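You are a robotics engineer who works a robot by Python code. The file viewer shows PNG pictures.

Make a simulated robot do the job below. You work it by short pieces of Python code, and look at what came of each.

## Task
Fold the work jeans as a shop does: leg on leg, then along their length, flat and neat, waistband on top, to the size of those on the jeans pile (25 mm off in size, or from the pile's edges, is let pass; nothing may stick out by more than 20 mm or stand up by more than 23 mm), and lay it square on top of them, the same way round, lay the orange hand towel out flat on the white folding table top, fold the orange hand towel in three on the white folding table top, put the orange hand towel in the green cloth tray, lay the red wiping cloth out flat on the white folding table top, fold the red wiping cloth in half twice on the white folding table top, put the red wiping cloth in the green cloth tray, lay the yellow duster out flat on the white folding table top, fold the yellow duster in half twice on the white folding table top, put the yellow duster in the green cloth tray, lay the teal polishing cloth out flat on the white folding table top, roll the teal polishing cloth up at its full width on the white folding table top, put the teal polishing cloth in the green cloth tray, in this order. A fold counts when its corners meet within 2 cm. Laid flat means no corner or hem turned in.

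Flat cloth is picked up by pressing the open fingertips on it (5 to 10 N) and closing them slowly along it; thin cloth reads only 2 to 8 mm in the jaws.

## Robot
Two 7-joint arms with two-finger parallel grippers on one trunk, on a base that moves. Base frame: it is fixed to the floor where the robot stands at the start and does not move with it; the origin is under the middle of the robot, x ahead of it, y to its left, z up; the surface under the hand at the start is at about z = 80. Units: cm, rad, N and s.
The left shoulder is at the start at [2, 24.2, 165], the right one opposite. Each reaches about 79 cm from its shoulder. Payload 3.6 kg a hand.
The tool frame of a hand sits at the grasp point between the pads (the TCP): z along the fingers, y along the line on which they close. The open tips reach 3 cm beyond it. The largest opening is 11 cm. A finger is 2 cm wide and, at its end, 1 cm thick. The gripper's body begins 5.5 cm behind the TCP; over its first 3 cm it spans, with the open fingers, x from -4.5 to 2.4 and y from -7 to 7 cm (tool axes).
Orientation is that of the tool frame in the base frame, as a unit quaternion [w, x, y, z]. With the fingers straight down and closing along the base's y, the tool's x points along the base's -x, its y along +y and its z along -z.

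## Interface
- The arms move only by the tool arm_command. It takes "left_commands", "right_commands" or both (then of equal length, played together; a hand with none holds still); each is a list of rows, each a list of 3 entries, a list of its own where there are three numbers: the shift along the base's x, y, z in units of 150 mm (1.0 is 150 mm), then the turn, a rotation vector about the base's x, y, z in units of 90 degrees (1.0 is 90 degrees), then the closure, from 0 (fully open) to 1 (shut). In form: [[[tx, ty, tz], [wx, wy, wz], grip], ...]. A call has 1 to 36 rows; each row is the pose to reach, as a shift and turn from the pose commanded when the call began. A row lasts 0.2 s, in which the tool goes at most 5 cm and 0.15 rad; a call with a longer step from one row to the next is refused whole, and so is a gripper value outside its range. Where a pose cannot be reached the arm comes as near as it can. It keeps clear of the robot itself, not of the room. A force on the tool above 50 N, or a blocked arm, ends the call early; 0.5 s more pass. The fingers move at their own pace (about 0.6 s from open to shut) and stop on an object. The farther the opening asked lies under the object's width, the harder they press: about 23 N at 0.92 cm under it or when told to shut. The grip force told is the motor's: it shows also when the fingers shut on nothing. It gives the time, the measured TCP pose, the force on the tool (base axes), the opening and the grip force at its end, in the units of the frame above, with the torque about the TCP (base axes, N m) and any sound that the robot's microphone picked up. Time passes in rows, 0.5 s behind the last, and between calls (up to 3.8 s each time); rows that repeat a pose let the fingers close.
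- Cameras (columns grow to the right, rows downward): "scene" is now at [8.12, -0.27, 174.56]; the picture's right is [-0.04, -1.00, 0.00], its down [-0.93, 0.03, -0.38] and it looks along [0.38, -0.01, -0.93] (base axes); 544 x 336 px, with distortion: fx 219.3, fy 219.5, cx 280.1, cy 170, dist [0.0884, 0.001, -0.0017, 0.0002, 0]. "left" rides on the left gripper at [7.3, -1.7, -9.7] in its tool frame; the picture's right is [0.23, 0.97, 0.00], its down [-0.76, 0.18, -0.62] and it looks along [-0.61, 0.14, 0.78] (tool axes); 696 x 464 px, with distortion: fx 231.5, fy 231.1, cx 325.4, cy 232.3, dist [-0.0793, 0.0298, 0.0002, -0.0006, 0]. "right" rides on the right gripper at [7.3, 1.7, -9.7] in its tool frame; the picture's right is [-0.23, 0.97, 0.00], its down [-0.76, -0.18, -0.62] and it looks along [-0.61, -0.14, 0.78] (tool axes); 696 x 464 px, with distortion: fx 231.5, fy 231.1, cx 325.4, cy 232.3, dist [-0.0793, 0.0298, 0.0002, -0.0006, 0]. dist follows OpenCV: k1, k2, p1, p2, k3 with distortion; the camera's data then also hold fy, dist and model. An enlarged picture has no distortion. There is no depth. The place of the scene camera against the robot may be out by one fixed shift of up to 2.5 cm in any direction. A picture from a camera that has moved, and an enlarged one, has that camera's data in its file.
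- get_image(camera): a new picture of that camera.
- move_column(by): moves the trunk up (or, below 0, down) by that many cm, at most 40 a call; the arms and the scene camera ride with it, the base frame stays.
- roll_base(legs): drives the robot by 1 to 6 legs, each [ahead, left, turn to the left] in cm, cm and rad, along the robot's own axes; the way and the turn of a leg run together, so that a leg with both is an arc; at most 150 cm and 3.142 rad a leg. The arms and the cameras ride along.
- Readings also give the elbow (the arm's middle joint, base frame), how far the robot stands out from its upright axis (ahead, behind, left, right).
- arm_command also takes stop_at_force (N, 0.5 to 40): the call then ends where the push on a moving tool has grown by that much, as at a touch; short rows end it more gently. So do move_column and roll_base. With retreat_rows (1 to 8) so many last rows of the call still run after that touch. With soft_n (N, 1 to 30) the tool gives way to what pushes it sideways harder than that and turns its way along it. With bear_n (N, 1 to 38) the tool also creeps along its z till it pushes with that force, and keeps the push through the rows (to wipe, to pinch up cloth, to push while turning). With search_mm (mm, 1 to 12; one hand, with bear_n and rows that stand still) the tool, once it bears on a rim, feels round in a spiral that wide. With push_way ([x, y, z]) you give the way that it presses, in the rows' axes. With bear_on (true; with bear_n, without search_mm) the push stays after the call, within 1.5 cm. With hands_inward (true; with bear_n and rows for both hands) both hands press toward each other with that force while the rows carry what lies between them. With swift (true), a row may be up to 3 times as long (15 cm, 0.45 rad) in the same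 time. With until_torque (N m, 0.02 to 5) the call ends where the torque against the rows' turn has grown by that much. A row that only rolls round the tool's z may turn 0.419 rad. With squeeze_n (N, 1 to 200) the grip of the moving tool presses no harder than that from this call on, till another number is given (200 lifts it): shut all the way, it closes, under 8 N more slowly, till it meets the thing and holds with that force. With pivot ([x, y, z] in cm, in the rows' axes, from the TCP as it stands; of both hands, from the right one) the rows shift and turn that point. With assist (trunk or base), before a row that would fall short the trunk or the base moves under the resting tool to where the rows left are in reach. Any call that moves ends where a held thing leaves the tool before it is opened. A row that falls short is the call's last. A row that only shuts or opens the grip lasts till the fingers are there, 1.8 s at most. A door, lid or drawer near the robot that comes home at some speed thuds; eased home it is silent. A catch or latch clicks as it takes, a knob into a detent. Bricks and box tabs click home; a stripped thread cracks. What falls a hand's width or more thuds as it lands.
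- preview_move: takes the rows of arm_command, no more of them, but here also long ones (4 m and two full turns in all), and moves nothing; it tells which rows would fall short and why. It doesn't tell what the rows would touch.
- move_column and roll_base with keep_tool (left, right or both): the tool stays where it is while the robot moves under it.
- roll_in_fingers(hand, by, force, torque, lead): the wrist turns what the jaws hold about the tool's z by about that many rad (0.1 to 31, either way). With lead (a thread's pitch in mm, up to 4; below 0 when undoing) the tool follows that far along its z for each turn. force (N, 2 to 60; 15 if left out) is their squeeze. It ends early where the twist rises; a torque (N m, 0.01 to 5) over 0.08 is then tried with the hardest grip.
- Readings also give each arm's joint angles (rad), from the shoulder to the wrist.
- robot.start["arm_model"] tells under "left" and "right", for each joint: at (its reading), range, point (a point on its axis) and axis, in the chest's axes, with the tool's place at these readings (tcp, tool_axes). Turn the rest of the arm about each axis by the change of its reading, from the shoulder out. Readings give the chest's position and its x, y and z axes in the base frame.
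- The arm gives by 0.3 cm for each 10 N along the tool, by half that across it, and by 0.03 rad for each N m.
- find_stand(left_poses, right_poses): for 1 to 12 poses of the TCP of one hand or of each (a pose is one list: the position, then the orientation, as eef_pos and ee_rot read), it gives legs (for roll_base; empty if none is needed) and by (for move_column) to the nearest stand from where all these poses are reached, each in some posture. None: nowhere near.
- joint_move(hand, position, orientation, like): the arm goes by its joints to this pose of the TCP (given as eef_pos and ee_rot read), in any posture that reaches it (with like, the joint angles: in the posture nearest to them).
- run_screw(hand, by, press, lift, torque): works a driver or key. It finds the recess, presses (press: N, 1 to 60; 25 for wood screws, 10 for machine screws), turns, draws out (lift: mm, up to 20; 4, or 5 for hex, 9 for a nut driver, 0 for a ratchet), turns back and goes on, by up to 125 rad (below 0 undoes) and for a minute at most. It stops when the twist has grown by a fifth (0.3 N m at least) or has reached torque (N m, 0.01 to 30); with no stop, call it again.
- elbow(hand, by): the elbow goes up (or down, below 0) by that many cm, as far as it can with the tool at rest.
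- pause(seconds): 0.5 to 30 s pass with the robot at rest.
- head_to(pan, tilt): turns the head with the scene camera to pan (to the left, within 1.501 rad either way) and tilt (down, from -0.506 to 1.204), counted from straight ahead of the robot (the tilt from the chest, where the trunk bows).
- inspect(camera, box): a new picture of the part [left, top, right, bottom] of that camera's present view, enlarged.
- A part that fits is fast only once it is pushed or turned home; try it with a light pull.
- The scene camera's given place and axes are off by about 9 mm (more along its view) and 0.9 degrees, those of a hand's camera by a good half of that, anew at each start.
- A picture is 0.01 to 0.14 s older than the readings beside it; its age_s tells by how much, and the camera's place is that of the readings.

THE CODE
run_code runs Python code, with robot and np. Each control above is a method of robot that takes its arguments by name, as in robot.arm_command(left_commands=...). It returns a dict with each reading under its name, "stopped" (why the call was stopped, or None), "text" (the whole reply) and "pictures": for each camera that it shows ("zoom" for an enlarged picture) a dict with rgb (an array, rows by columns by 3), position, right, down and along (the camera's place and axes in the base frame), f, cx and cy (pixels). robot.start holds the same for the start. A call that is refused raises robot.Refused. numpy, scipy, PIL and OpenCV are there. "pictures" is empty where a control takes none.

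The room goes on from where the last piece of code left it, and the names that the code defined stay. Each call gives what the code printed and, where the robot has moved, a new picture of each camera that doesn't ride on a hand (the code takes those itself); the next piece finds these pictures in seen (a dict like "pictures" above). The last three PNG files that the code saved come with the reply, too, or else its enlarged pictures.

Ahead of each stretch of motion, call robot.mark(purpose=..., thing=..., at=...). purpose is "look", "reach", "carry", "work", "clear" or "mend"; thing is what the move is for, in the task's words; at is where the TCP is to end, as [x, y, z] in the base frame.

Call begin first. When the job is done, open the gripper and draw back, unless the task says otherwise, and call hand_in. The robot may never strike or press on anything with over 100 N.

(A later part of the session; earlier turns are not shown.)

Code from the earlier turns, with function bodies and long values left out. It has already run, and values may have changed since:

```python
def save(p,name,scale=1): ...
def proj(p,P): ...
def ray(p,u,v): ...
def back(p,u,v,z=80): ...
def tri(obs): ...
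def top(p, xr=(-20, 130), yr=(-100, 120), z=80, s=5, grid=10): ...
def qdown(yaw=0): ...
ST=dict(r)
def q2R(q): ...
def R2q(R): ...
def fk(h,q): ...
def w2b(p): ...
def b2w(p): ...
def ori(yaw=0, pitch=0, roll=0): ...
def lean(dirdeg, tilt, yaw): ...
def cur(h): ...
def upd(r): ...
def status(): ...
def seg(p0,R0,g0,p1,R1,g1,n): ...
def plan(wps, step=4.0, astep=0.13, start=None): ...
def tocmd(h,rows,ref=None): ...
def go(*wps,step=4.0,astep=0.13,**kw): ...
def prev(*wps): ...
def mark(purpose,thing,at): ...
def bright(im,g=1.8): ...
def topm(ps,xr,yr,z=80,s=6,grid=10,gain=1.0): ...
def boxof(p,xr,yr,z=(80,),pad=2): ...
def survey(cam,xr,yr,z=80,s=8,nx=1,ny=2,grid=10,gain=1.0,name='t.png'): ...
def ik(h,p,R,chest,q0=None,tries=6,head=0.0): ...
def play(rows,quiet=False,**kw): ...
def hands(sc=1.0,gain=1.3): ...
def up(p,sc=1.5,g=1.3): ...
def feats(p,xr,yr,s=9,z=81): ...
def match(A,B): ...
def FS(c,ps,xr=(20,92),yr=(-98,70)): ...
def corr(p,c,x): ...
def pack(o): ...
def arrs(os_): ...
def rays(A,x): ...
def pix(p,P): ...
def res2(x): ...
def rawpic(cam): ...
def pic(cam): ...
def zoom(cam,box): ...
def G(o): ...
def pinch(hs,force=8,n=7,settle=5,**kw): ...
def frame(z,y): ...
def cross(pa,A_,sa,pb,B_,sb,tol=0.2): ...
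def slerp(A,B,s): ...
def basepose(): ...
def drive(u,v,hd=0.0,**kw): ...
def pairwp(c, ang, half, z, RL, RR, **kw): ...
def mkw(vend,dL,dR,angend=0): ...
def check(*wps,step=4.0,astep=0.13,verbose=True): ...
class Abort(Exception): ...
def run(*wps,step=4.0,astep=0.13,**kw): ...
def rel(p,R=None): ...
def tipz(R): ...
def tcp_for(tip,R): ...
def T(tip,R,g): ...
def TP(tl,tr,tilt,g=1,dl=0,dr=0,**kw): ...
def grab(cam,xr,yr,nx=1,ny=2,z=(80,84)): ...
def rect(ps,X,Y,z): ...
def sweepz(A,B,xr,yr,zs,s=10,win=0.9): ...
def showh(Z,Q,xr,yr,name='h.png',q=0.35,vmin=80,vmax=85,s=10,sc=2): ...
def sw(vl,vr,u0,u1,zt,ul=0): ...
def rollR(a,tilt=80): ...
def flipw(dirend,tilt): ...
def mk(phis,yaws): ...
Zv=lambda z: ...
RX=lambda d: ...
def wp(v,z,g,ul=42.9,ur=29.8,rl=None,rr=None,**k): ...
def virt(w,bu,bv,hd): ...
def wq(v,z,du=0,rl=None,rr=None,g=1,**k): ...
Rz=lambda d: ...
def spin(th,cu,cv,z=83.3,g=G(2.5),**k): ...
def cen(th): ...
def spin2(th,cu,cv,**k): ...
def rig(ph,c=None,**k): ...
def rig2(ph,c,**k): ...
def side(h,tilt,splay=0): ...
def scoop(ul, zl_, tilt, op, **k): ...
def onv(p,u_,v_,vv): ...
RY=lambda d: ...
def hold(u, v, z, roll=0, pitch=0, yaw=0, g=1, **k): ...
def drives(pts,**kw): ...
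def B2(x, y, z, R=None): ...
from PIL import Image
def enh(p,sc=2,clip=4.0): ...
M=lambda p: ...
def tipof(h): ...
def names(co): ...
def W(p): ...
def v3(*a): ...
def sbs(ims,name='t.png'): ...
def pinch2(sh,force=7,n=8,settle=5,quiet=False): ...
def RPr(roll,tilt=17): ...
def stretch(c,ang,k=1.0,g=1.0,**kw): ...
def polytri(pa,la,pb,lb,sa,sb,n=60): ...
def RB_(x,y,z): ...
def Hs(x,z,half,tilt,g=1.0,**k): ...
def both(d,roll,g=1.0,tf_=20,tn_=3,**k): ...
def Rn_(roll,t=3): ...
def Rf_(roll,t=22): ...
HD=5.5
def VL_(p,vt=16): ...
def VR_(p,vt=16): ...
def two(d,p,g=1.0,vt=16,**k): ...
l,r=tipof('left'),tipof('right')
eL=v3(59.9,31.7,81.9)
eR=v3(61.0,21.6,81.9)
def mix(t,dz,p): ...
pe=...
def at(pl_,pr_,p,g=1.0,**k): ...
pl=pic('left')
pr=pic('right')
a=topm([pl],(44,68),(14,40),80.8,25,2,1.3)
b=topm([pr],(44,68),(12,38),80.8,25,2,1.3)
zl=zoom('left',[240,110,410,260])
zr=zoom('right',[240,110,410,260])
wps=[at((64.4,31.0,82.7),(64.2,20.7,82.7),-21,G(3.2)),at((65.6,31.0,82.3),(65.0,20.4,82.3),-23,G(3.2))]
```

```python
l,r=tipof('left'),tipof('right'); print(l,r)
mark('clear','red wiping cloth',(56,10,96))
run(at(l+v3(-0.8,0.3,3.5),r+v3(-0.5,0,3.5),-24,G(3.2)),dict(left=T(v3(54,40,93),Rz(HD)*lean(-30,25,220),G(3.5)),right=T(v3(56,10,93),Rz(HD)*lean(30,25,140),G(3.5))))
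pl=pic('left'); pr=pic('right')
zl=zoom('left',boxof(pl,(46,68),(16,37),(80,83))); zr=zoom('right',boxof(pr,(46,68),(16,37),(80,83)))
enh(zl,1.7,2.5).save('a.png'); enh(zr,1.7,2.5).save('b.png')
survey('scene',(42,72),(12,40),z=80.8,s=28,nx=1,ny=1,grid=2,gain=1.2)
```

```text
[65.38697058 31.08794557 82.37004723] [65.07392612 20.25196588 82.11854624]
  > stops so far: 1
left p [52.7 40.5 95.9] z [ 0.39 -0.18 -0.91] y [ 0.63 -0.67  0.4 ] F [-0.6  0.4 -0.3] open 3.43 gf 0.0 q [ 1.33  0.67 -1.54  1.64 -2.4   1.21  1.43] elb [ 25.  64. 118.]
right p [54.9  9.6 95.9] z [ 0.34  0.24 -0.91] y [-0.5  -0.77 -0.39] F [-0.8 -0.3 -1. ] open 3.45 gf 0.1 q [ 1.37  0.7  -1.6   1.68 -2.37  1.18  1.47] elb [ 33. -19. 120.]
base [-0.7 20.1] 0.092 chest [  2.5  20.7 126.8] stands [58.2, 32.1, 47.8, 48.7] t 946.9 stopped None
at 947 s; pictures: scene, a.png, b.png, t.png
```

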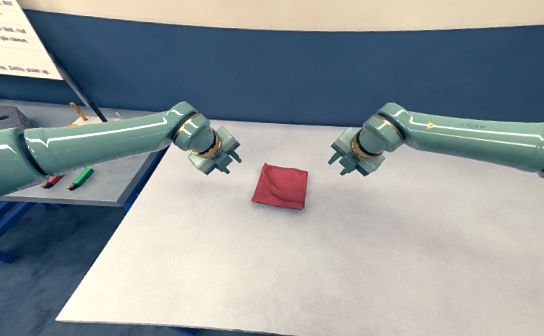

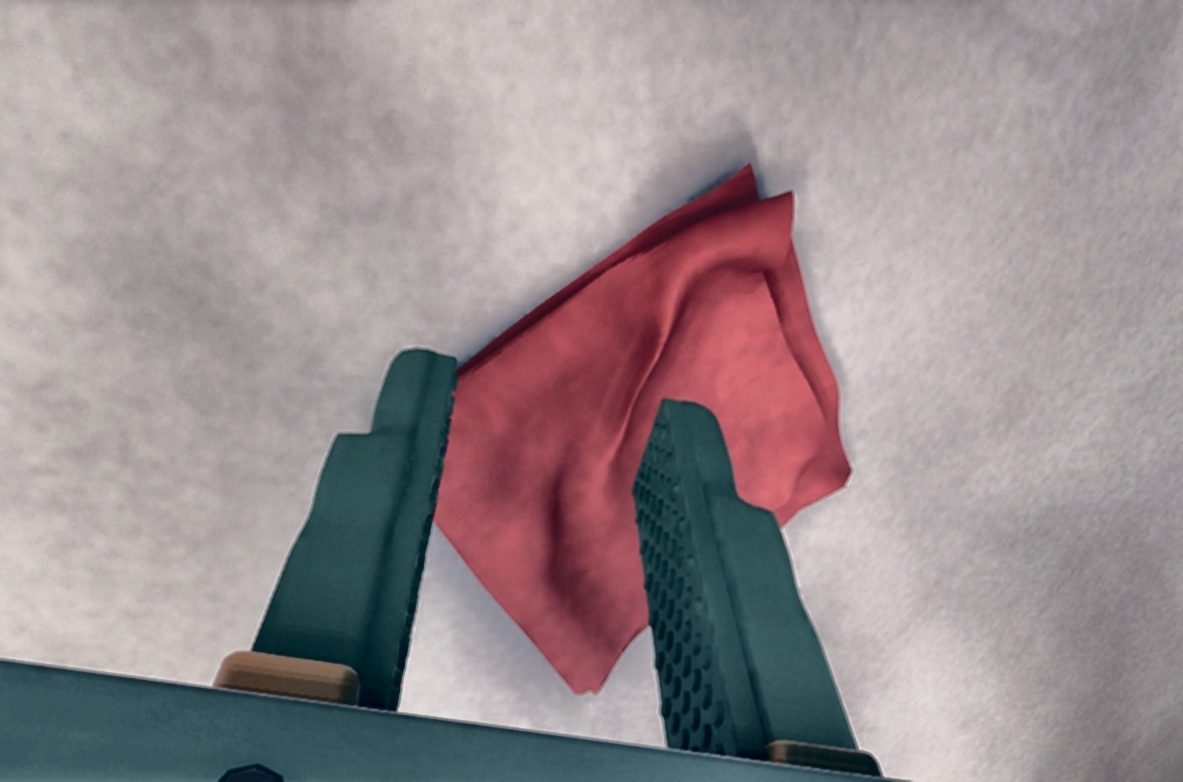

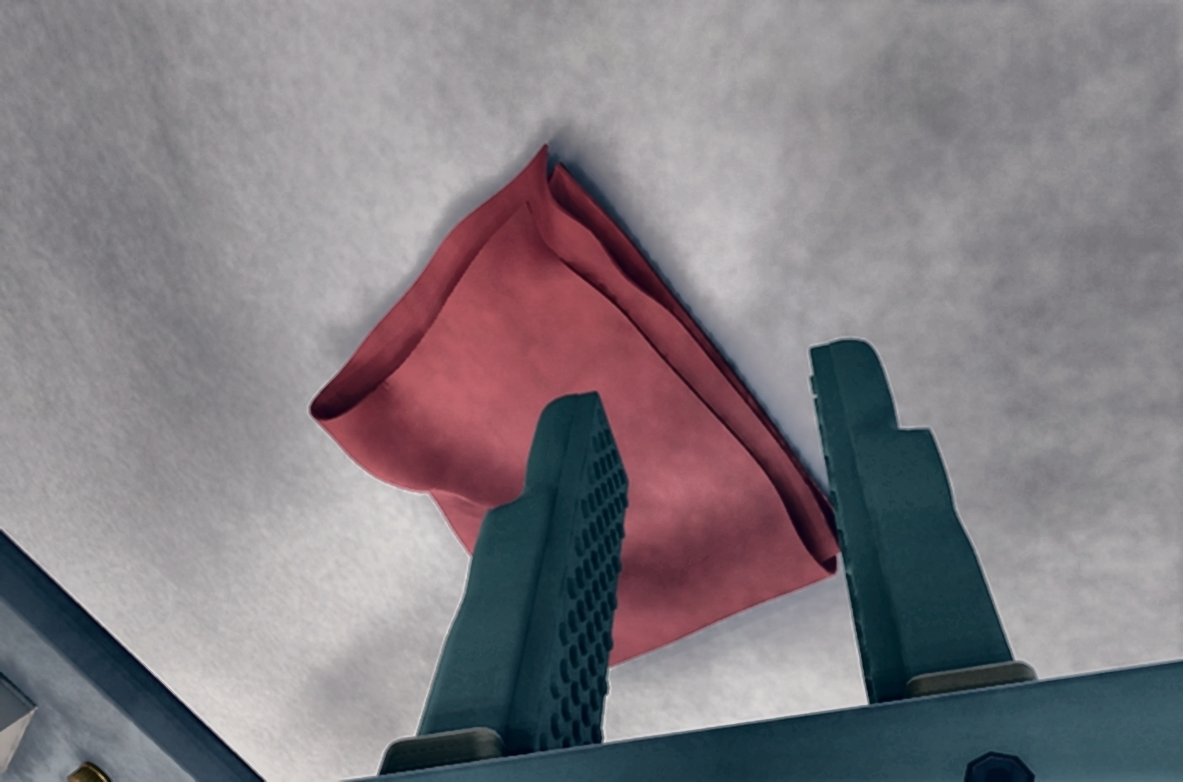

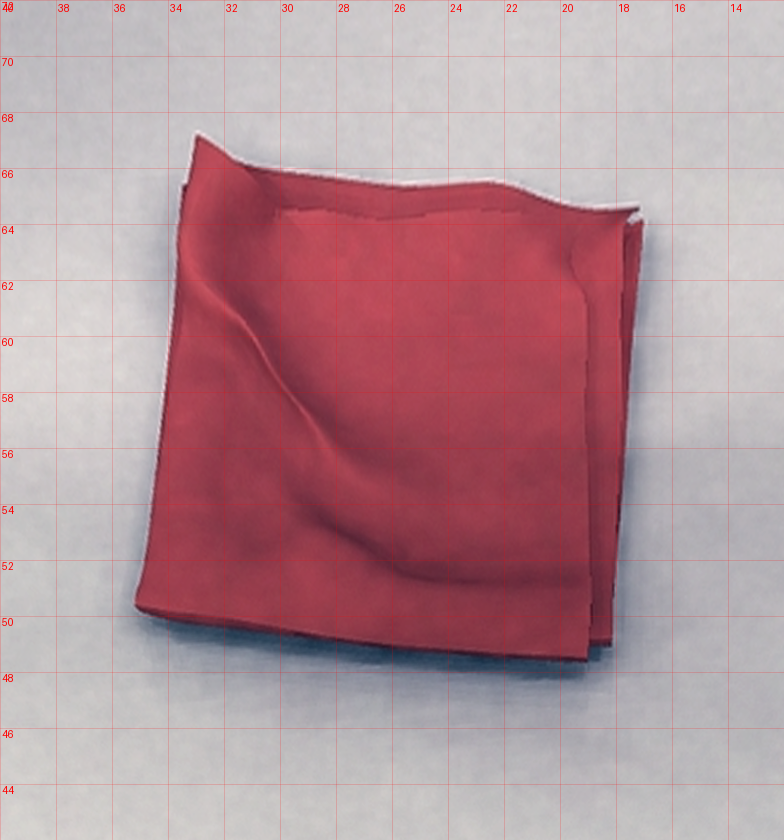

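```python
ps=pic('scene')
zr=zoom('right',boxof(pr,(61,66),(15.5,21),(80,83))); zs=zoom('scene',boxof(ps,(60,67),(15,22),(80,83))); zl=zoom('left',boxof(pl,(60,67),(15,22),(80,83)))
enh(zr,1.7,2.5).save('a.png'); enh(zs,2,2.5).save('b.png'); enh(zl,1.7,2.5).save('c.png')
```

```text
at 947 s; pictures: a.png, b.png, c.png
```

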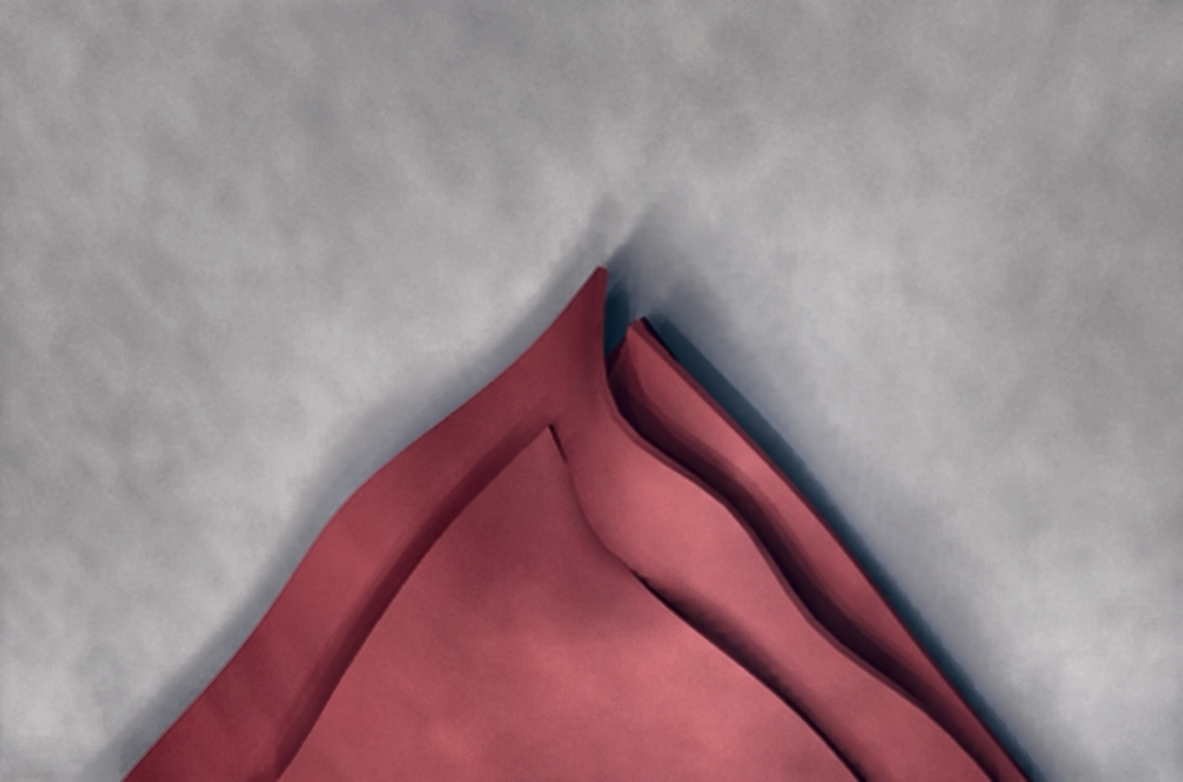

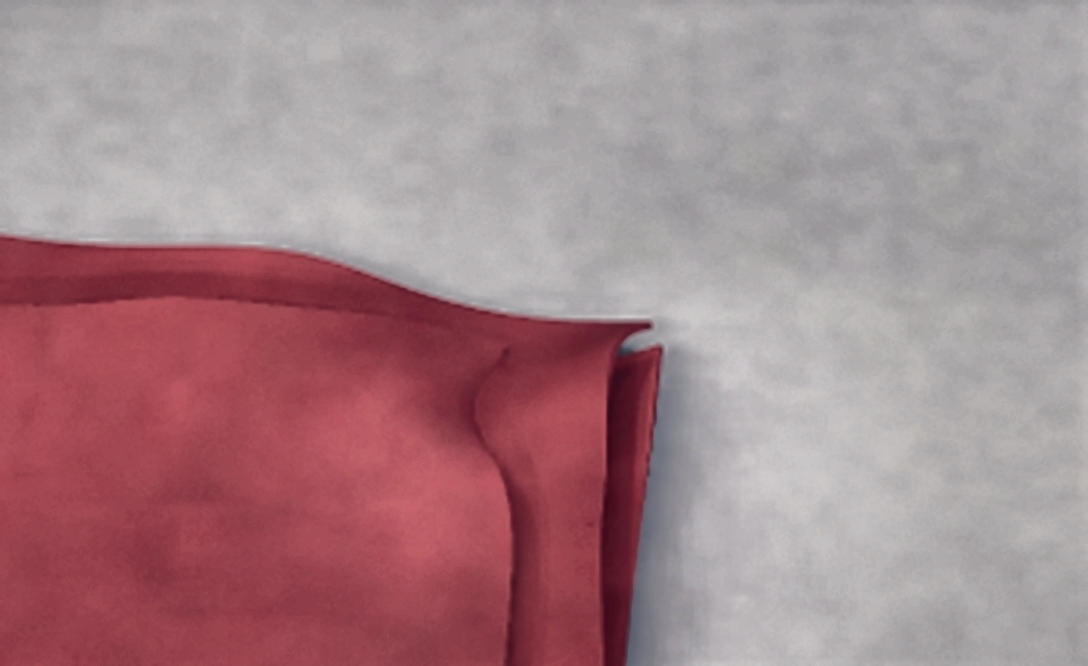

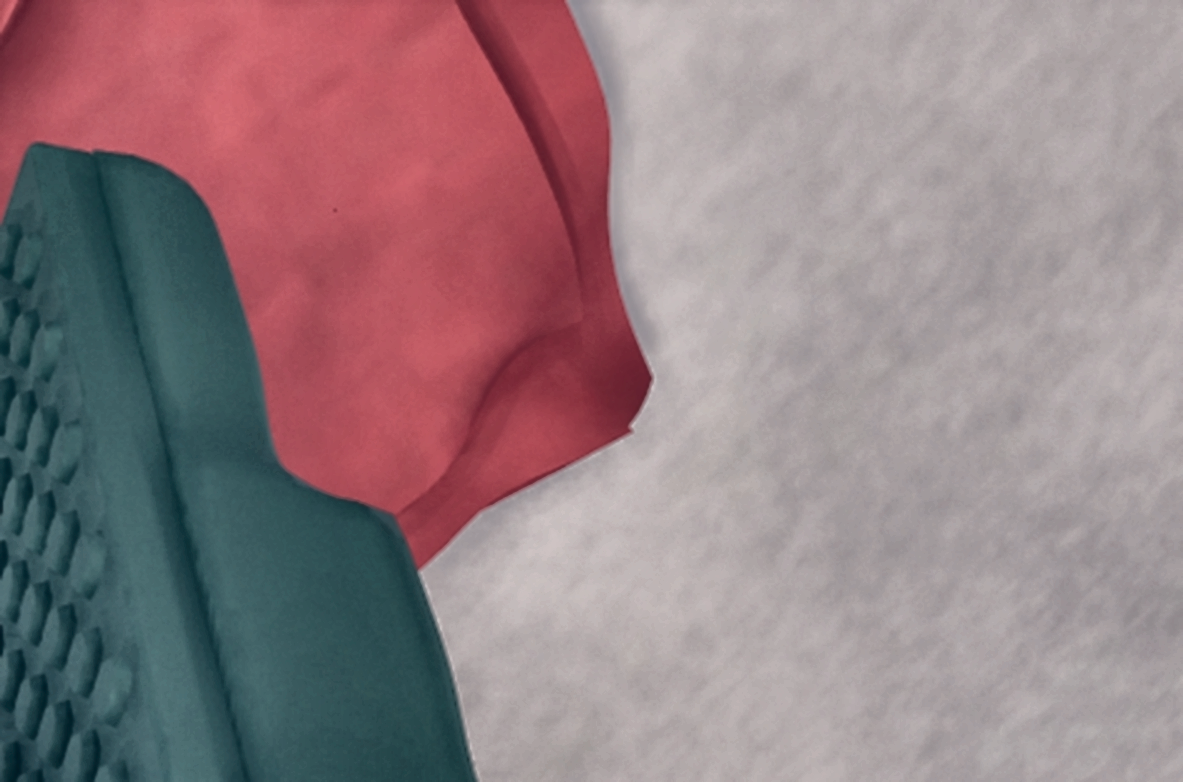

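```python
status()
try:
    print('top', tri([(zr,550/1.7,426/1.7),(zs,508/2,348/2)]))
    print('l3', tri([(zr,601/1.7,268/1.7),(zs,652/2,324/2)]))
    print('l2', tri([(zr,640/1.7,320/1.7),(zs,661/2,347/2)]))
except Exception as e: print(e)
```

```text
left p [52.7 40.5 95.9] z [ 0.39 -0.18 -0.91] y [ 0.63 -0.67  0.4 ] F [-0.6  0.4 -0.3] open 3.43 gf 0.0 q [ 1.33  0.67 -1.54  1.64 -2.4   1.21  1.43] elb [ 25.  64. 118.]
right p [54.9  9.6 95.9] z [ 0.34  0.24 -0.91] y [-0.5  -0.77 -0.39] F [-0.8 -0.3 -1. ] open 3.45 gf 0.1 q [ 1.37  0.7  -1.6   1.68 -2.37  1.18  1.47] elb [ 33. -19. 120.]
base [-0.7 20.1] 0.092 chest [  2.5  20.7 126.8] stands [58.2, 32.1, 47.8, 48.7] t 946.9 stopped None
top (array([63.91744503, 19.21564413, 80.93395974]), [np.float64(0.12161065615641628), np.float64(0.12161065615641299)])
l3 (array([64.51010829, 17.22132606, 80.94951076]), [np.float64(0.1119503057236836), np.float64(0.11195030572365756)])
l2 (array([63.76347213, 17.10926787, 81.27293809]), [np.float64(0.06830696044477892), np.float64(0.06830696044479755)])
at 947 s; pictures: none, as the robot has not moved
```

```python
ps=survey('scene',(42,72),(10,42),z=81,s=24,nx=1,ny=1,grid=5,gain=1.3,name='a.png')
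pl=pic('left'); pr=pic('right')
zl=zoom('left',boxof(pl,(45,69),(13,38),(80,83))); zr=zoom('right',boxof(pr,(45,69),(13,38),(80,83)))
sbs([enh(zl,1.4,2.5),enh(zr,1.4,2.5)],'b.png')
sbs([topm([pl,zl],(42,72),(10,42),81,20,5,1.4),topm([pr,zr],(42,72),(10,42),81,20,5,1.4)],'c.png')
```

```text
at 947 s; pictures: a.png, b.png, c.png
```

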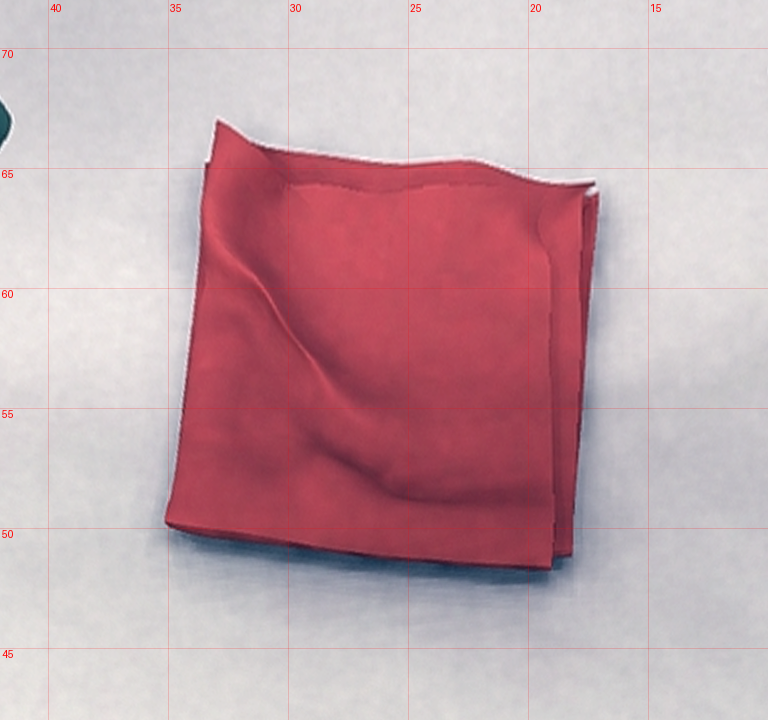

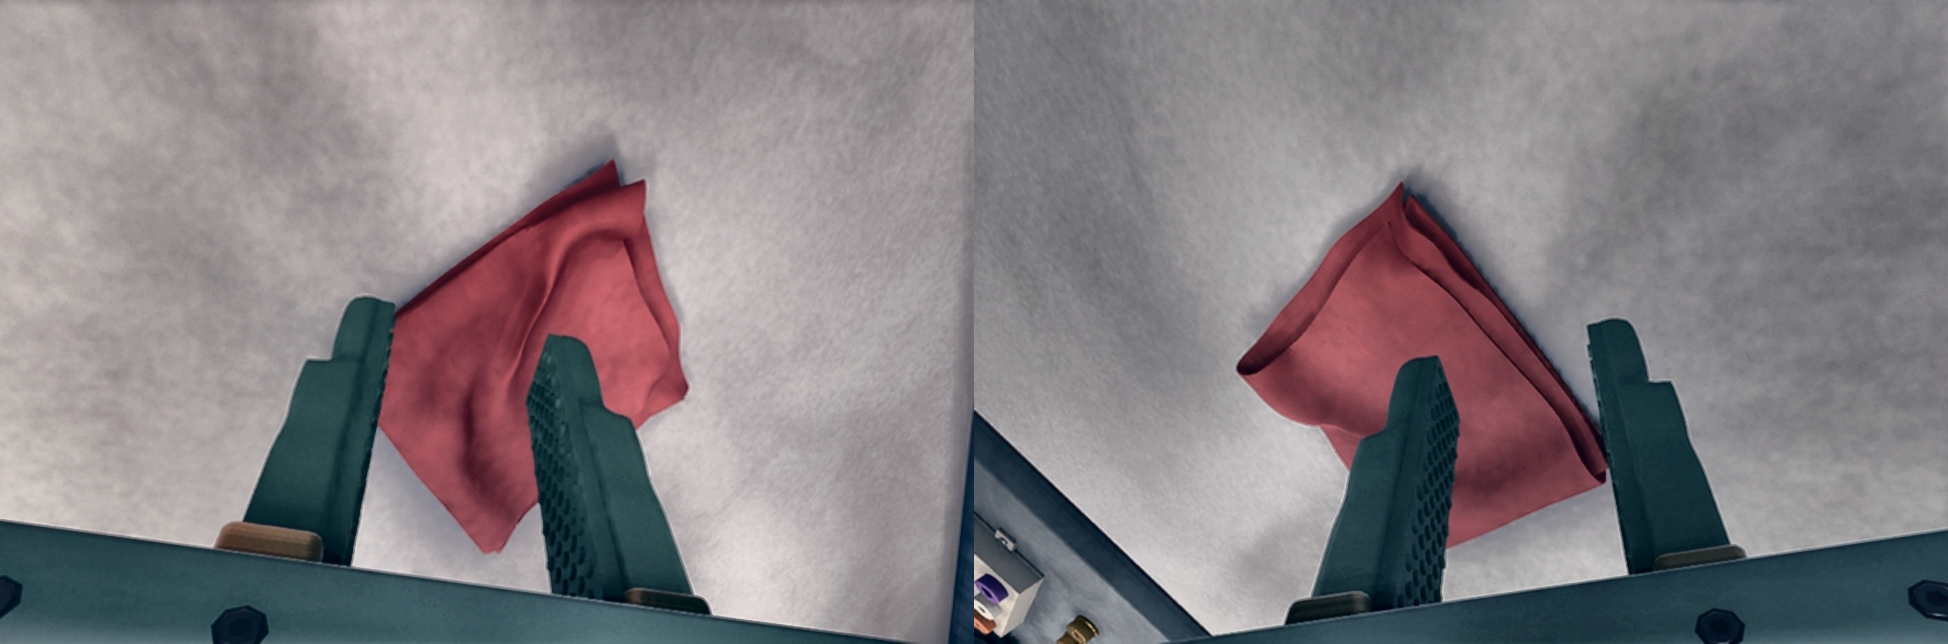

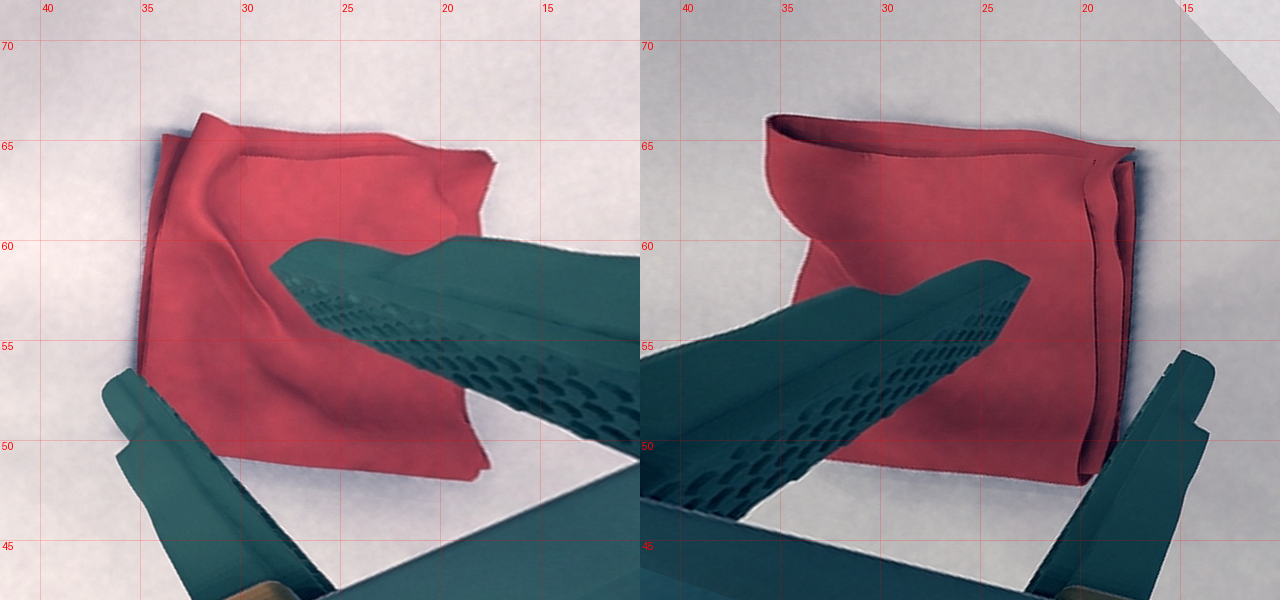

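```python
RLp=Rz(5.5)*lean(-30,22,220); RRp=Rz(5.5)*lean(25,26,140)
pL=v3(54,32.8,82.0); pR=v3(60.6,21.8,82.0)
w1=dict(left=T(pL+[-0.8,1,4],RLp,1.0),right=T(pR+[-1,-1,4],RRp,1.0))
w2=dict(left=T(pL,RLp,1.0),right=T(pR,RRp,1.0),step=1.5)
d=v3(0.52,-0.85,0)
w3=dict(left=T(pL+[0,0,-1],RLp,1.0),right=T(pR+d*3+[0,0,-1],RRp,1.0))
print(check(w1,w2,w3))
mark('work','red wiping cloth',pR+[0,0,3])
run(w1,w2); status(); print(tipof('left'),tipof('right'))
a,b=hands()
```

```text
True
  > stops so far: 1
left p [52.8 33.2 84.6] z [ 0.34 -0.15 -0.93] y [ 0.65 -0.68  0.35] F [ 0.4  0.5 -0.2] open 0.01 gf 17.9 q [ 1.17  0.37 -1.61  1.31 -2.49  1.09  1.52] elb [ 28.  56. 112.]
right p [59.6 20.8 84.8] z [ 0.37  0.23 -0.9 ] y [-0.48 -0.78 -0.4 ] F [-0.2  0.7 -0.1] open 0.0 gf 17.9 q [ 1.19  0.2  -1.61  1.   -2.4   0.96  1.43] elb [ 35.  -4. 113.]
base [-0.7 20.1] 0.092 chest [  2.6  20.6 126.7] stands [62.5, 32.1, 39.4, 34.2] t 948.7 stopped None
left p [52.8 33.2 84.6] z [ 0.34 -0.15 -0.93] y [ 0.65 -0.68  0.35] F [ 0.4  0.5 -0.2] open 0.01 gf 17.9 q [ 1.17  0.37 -1.61  1.31 -2.49  1.09  1.52] elb [ 28.  56. 112.]
right p [59.6 20.8 84.8] z [ 0.37  0.23 -0.9 ] y [-0.48 -0.78 -0.4 ] F [-0.2  0.7 -0.1] open 0.0 gf 17.9 q [ 1.19  0.2  -1.61  1.   -2.4   0.96  1.43] elb [ 35.  -4. 113.]
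base [-0.7 20.1] 0.092 chest [  2.6  20.6 126.7] stands [62.5, 32.1, 39.4, 34.2] t 948.7 stopped None
[53.87109934 32.72907667 81.80736763] [60.67411537 21.50068861 82.04977039]
at 949 s; pictures: scene, hands.png
```

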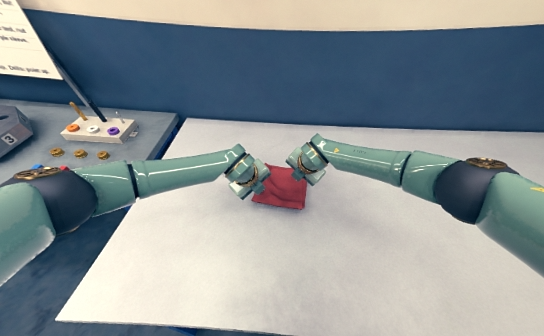

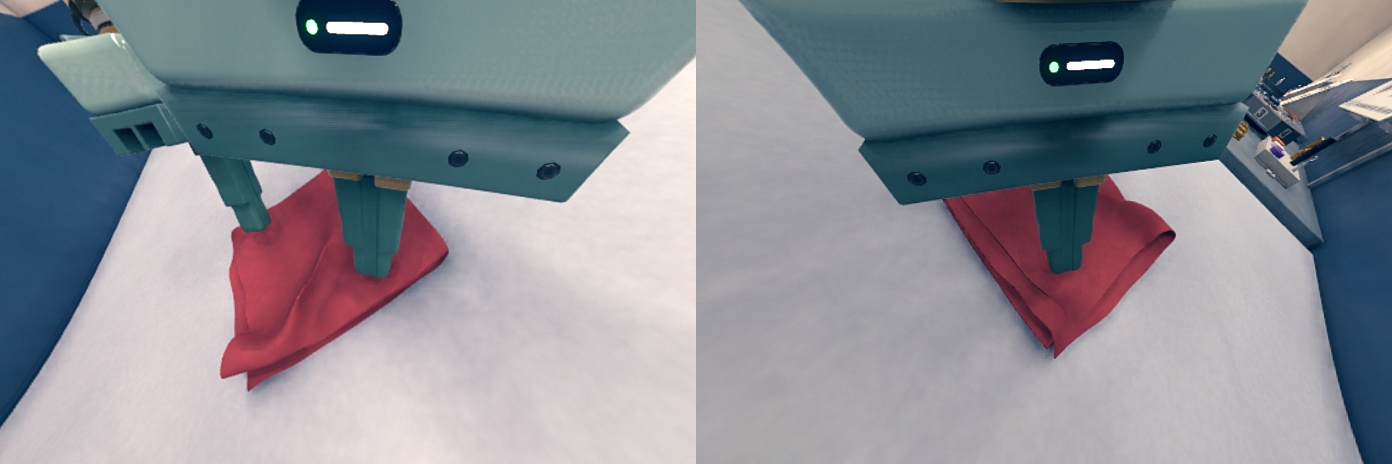

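```python
sl,sr=cur('left'),cur('right')
dn=v3(0,0,-0.6)
wA=dict(left=(sl[0]+dn,sl[1],1.0),right=(sr[0]+dn,sr[1],1.0),n=5)
wB=dict(left=(sl[0]+dn,sl[1],1.0),right=(sr[0]+dn+d*2.2,sr[1],1.0),n=6)
r=go(wA,wB,bear_n=3.0,push_way=[0,0,-1]); print(tipof('left'),tipof('right'))
pr=pic('right'); pl=pic('left')
zr=zoom('right',boxof(pr,(55,69),(13,28),(80,83))); zl=zoom('left',boxof(pl,(50,69),(15,38),(80,83)))
sbs([enh(zl,1.4,2.5),enh(zr,1.4,2.5)],'b.png')
sbs([topm([pl,zl],(42,72),(10,42),81,20,5,1.4),topm([pr,zr],(42,72),(10,42),81,20,5,1.4)],'c.png')
```

```text
> stops so far: 1
left p [53.  33.2 83.4] z [ 0.34 -0.16 -0.93] y [ 0.64 -0.68  0.35] F [0.3 0.1 3.4] open 0.01 gf 17.5 q [ 1.14  0.36 -1.61  1.27 -2.49  1.06  1.51] elb [ 28.  55. 112.]
right p [60.6 19.1 83.6] z [ 0.37  0.23 -0.9 ] y [-0.48 -0.78 -0.4 ] F [-1.2  1.3  3.2] open 0.0 gf 18.0 q [ 1.17  0.2  -1.58  0.93 -2.34  0.91  1.35] elb [ 35.  -4. 112.]
base [-0.7 20.1] 0.092 chest [  2.5  20.7 126.7] stands [63.4, 32.1, 39.0, 34.3] t 951.3 stopped None
[54.02881095 32.7452427  80.66223578] [61.69555142 19.8440926  80.92503514]
at 951 s; pictures: scene, b.png, c.png
```

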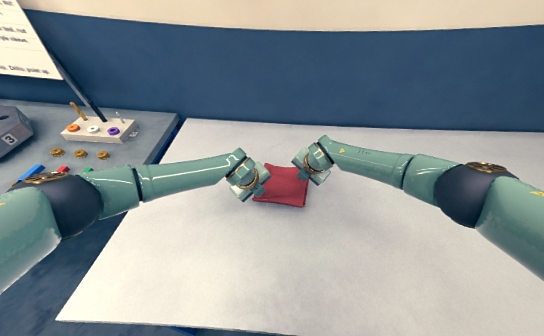

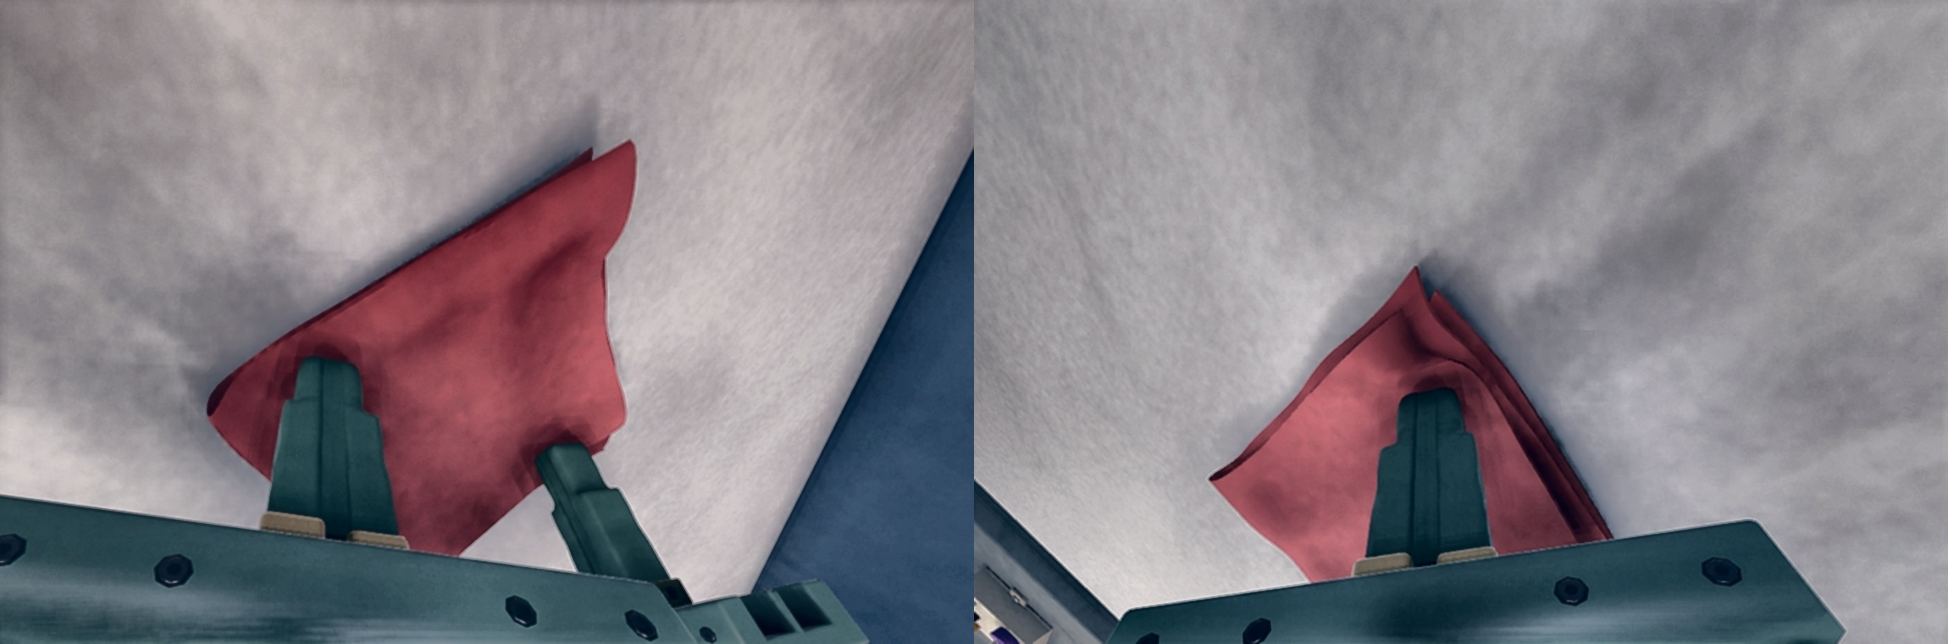

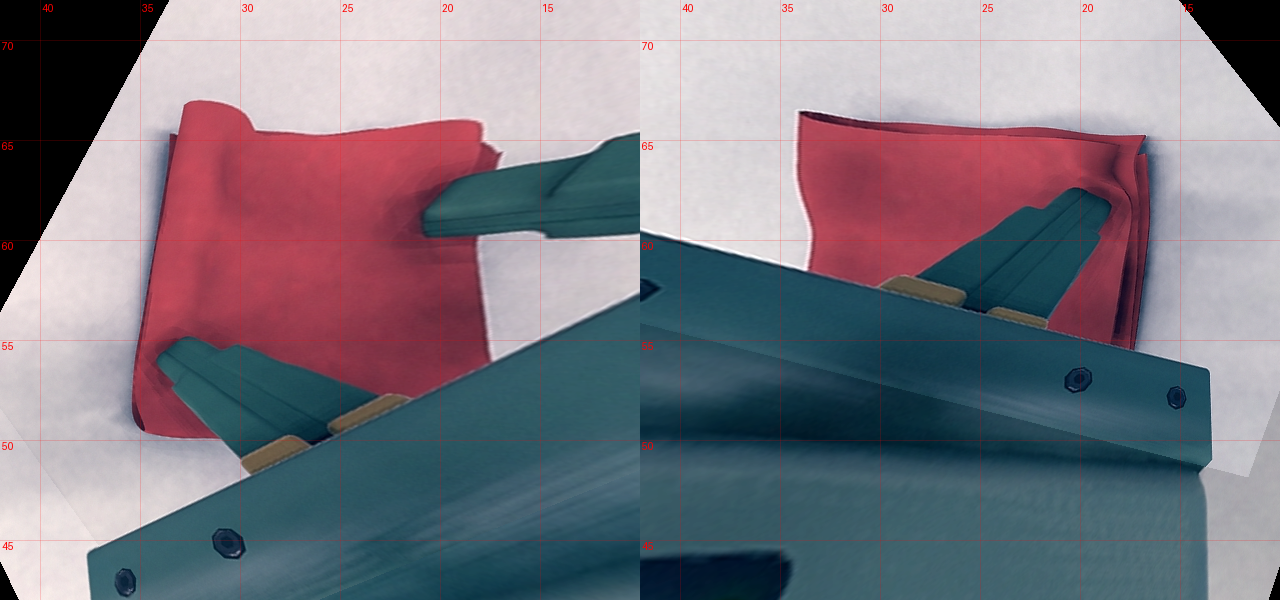

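```python
HD=-5.0
sl,sr=cur('left'),cur('right')
w1=dict(left=(sl[0]+[0,0,1.0],sl[1],1.0),right=(sr[0]+[0,0,3],sr[1],1.0),step=1.5)
w2=dict(left=(sl[0]+[-1,0.5,5],sl[1],1.0),right=(sr[0]+[-2,-1,7],sr[1],1.0))
w3=at((48,37,92),(46,16,92),2,G(3.6))
mark('clear','red wiping cloth',(46,16,95))
run(w1,w2,w3)
ps=survey('scene',(42,72),(10,42),z=81,s=24,nx=1,ny=1,grid=5,gain=1.3,name='a.png')
pl=pic('left'); pr=pic('right')
zl=zoom('left',boxof(pl,(45,69),(13,38),(80,83))); zr=zoom('right',boxof(pr,(45,69),(13,38),(80,83)))
sbs([enh(zl,1.4,2.5),enh(zr,1.4,2.5)],'b.png')
sbs([topm([pl,zl],(42,72),(10,42),81,20,5,1.4),topm([pr,zr],(42,72),(10,42),81,20,5,1.4)],'c.png')
```

```text
> stops so far: 1
left p [48.2 38.  94.7] z [-0.06 -0.27 -0.96] y [ 1.   -0.08 -0.04] F [-0.8 -0.   1. ] open 3.59 gf 0.2 q [ 1.28  0.55 -1.42  1.44 -2.11  1.59  1.77] elb [ 27.  61. 116.]
right p [45.9 14.9 94.8] z [-0.01  0.27 -0.96] y [-1.    0.09  0.03] F [-0.   0.2  0.3] open 3.6 gf 0.0 q [ 1.18  0.59 -1.37  1.72 -2.31  1.56  2.37] elb [ 33. -16. 115.]
base [-0.7 20.1] 0.092 chest [  2.5  20.8 126.7] stands [56.9, 32.1, 45.2, 46.1] t 954.6 stopped None
at 955 s; pictures: scene, a.png, b.png, c.png
```

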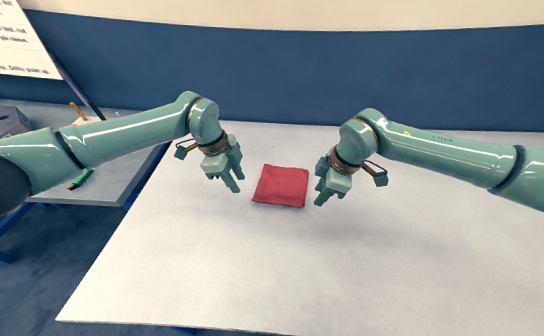

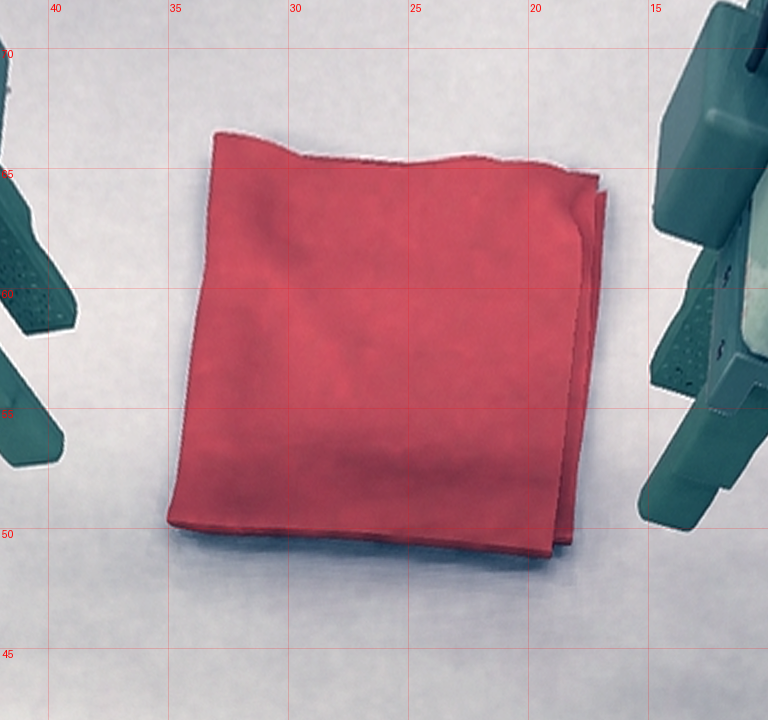

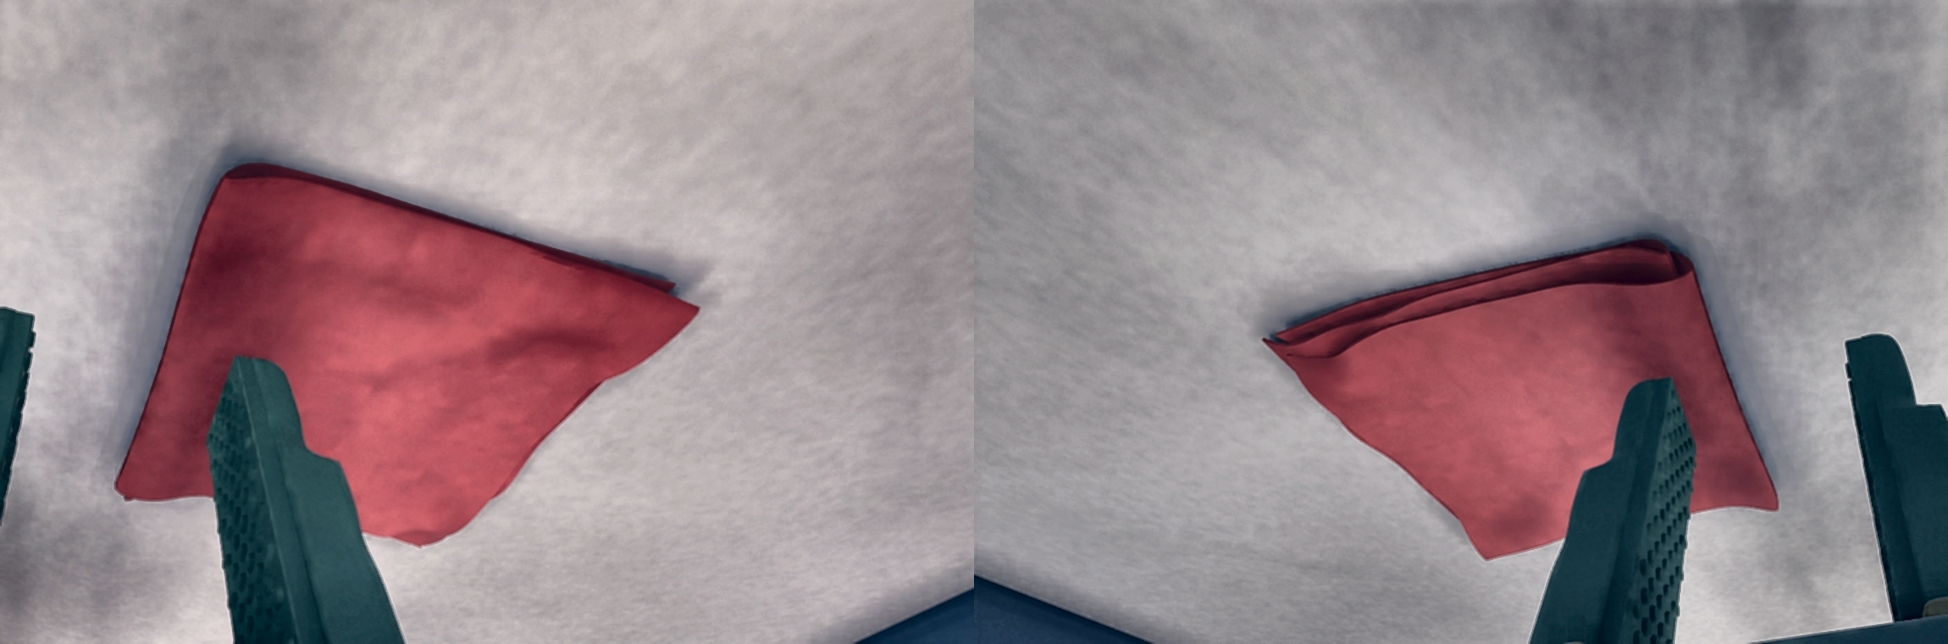

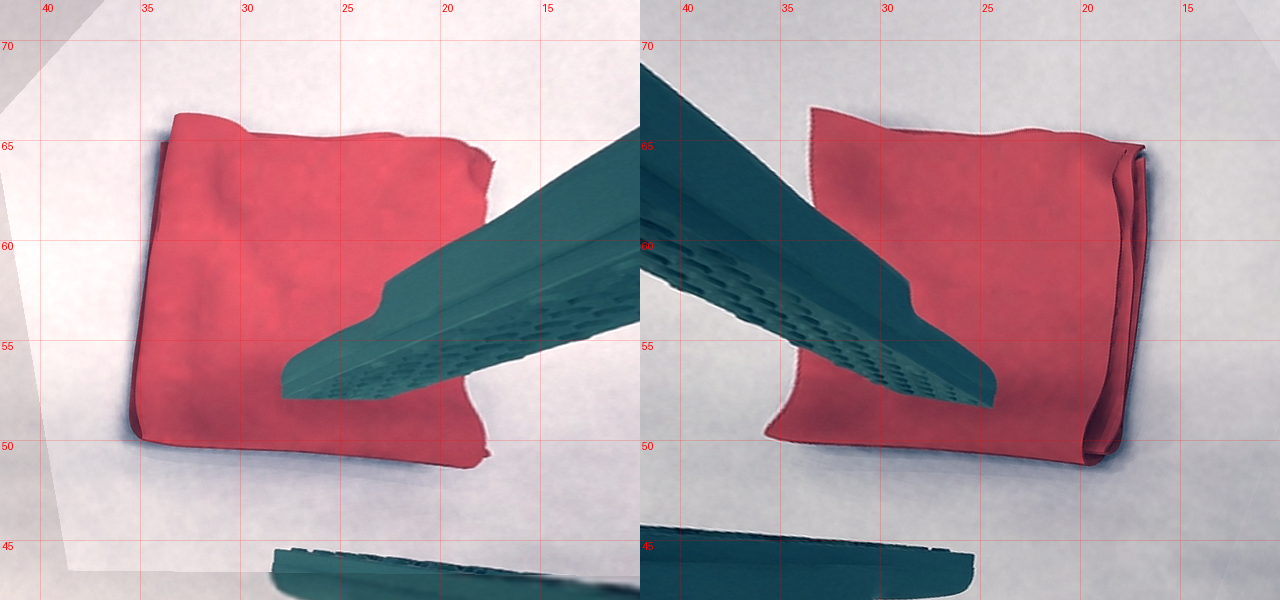

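```python
def pairpose(c,hd,half,z,p,g=1.0,vt=16,**k):
    # two V-tilted hands centred on c=(u,v), facing heading hd; p<0: fingers point forward
    Rh=Rz(hd); l=Rh.apply([0,half,0]); c=v3(c[0],c[1],z)
    return dict(left=T(c+l,Rh*RY(p)*lean(-90,vt,270),g),right=T(c-l,Rh*RY(p)*lean(90,vt,90),g),**k)
def reachtest(w,stand):
    o=virt(w,*stand); rows={h:[o[h]] for h in('left','right') if h in o}
    t=robot.preview_move(**{h+'_commands':tocmd(h,rows[h]) for h in rows})['text']
    return t.strip().replace('\n',' ')[:330]
for stand in [(-12,-20,-76),(-8,-18,-78)]:
    for (v,z,p) in [(-78,96,-15),(-60,81.5,0),(-94,96,-50),(-90,96,-50),(-79,81.5,-30)]:
        print(stand,v,z,p,reachtest(pairpose((7,v),-90,6,z,p),stand))
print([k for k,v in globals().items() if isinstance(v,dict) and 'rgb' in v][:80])
```

```text
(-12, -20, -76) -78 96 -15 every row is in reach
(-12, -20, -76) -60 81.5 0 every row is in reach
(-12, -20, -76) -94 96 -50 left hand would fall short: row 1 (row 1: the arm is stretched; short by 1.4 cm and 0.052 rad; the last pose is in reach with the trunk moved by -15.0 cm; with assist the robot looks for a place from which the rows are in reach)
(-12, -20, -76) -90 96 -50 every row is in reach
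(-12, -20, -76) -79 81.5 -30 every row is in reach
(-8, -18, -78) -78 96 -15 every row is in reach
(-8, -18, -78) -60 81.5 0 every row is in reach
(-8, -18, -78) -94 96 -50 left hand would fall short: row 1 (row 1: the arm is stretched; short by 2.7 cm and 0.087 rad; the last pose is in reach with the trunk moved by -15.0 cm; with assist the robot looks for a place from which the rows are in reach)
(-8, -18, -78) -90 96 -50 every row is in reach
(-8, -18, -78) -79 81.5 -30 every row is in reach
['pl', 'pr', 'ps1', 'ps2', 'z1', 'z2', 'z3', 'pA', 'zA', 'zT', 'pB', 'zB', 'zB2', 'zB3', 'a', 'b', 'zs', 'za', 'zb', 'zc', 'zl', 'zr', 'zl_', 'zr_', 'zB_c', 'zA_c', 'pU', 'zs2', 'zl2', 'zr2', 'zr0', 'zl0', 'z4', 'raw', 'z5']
at 955 s; pictures: scene
```

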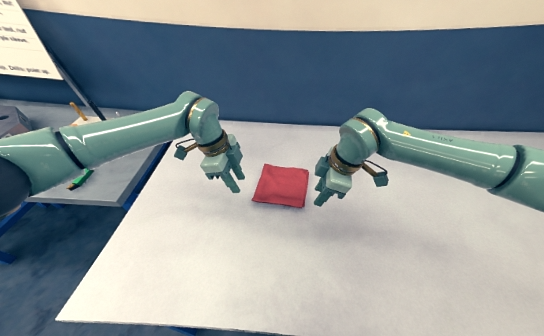

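```python
s0=robot.start['pictures']['scene']
ims=[Image.fromarray(np.asarray(s0['rgb']).astype(np.uint8)).resize((1088,672))]
for k in ['pA','pB','pU','ps1','ps2','raw']:
    p=globals()[k]; print(k,p['rgb'].shape,np.round(p['position'],1),np.round(p['along'],2))
sbs(ims,'a.png')
sbs([globals()[k]['rgb'] for k in ['pA','pB','pU']],'b.png')
print({k:ST[k] for k in ST if 'stand' in k})
```

```text
pA (464, 696, 3) [  2.6 -45.3 131.6] [-0.24 -0.57 -0.78]
pB (464, 696, 3) [-36.5 -56.1 133.1] [-0.45 -0.49 -0.75]
pU (336, 544, 3) [ 11.7   1.2 186.2] [ 1.   -0.01  0.09]
ps1 (336, 544, 3) [  3.4  10.8 178.6] [ 0.16  0.71 -0.68]
ps2 (336, 544, 3) [  2.4 -11.9 180.3] [ 0.1  -0.82 -0.57]
raw (464, 696, 3) [40.7 48.  94.6] [-0.14  0.59 -0.8 ]
{'stands out': [56.9, 32.1, 45.2, 46.1]}
at 955 s; pictures: a.png, b.png
```

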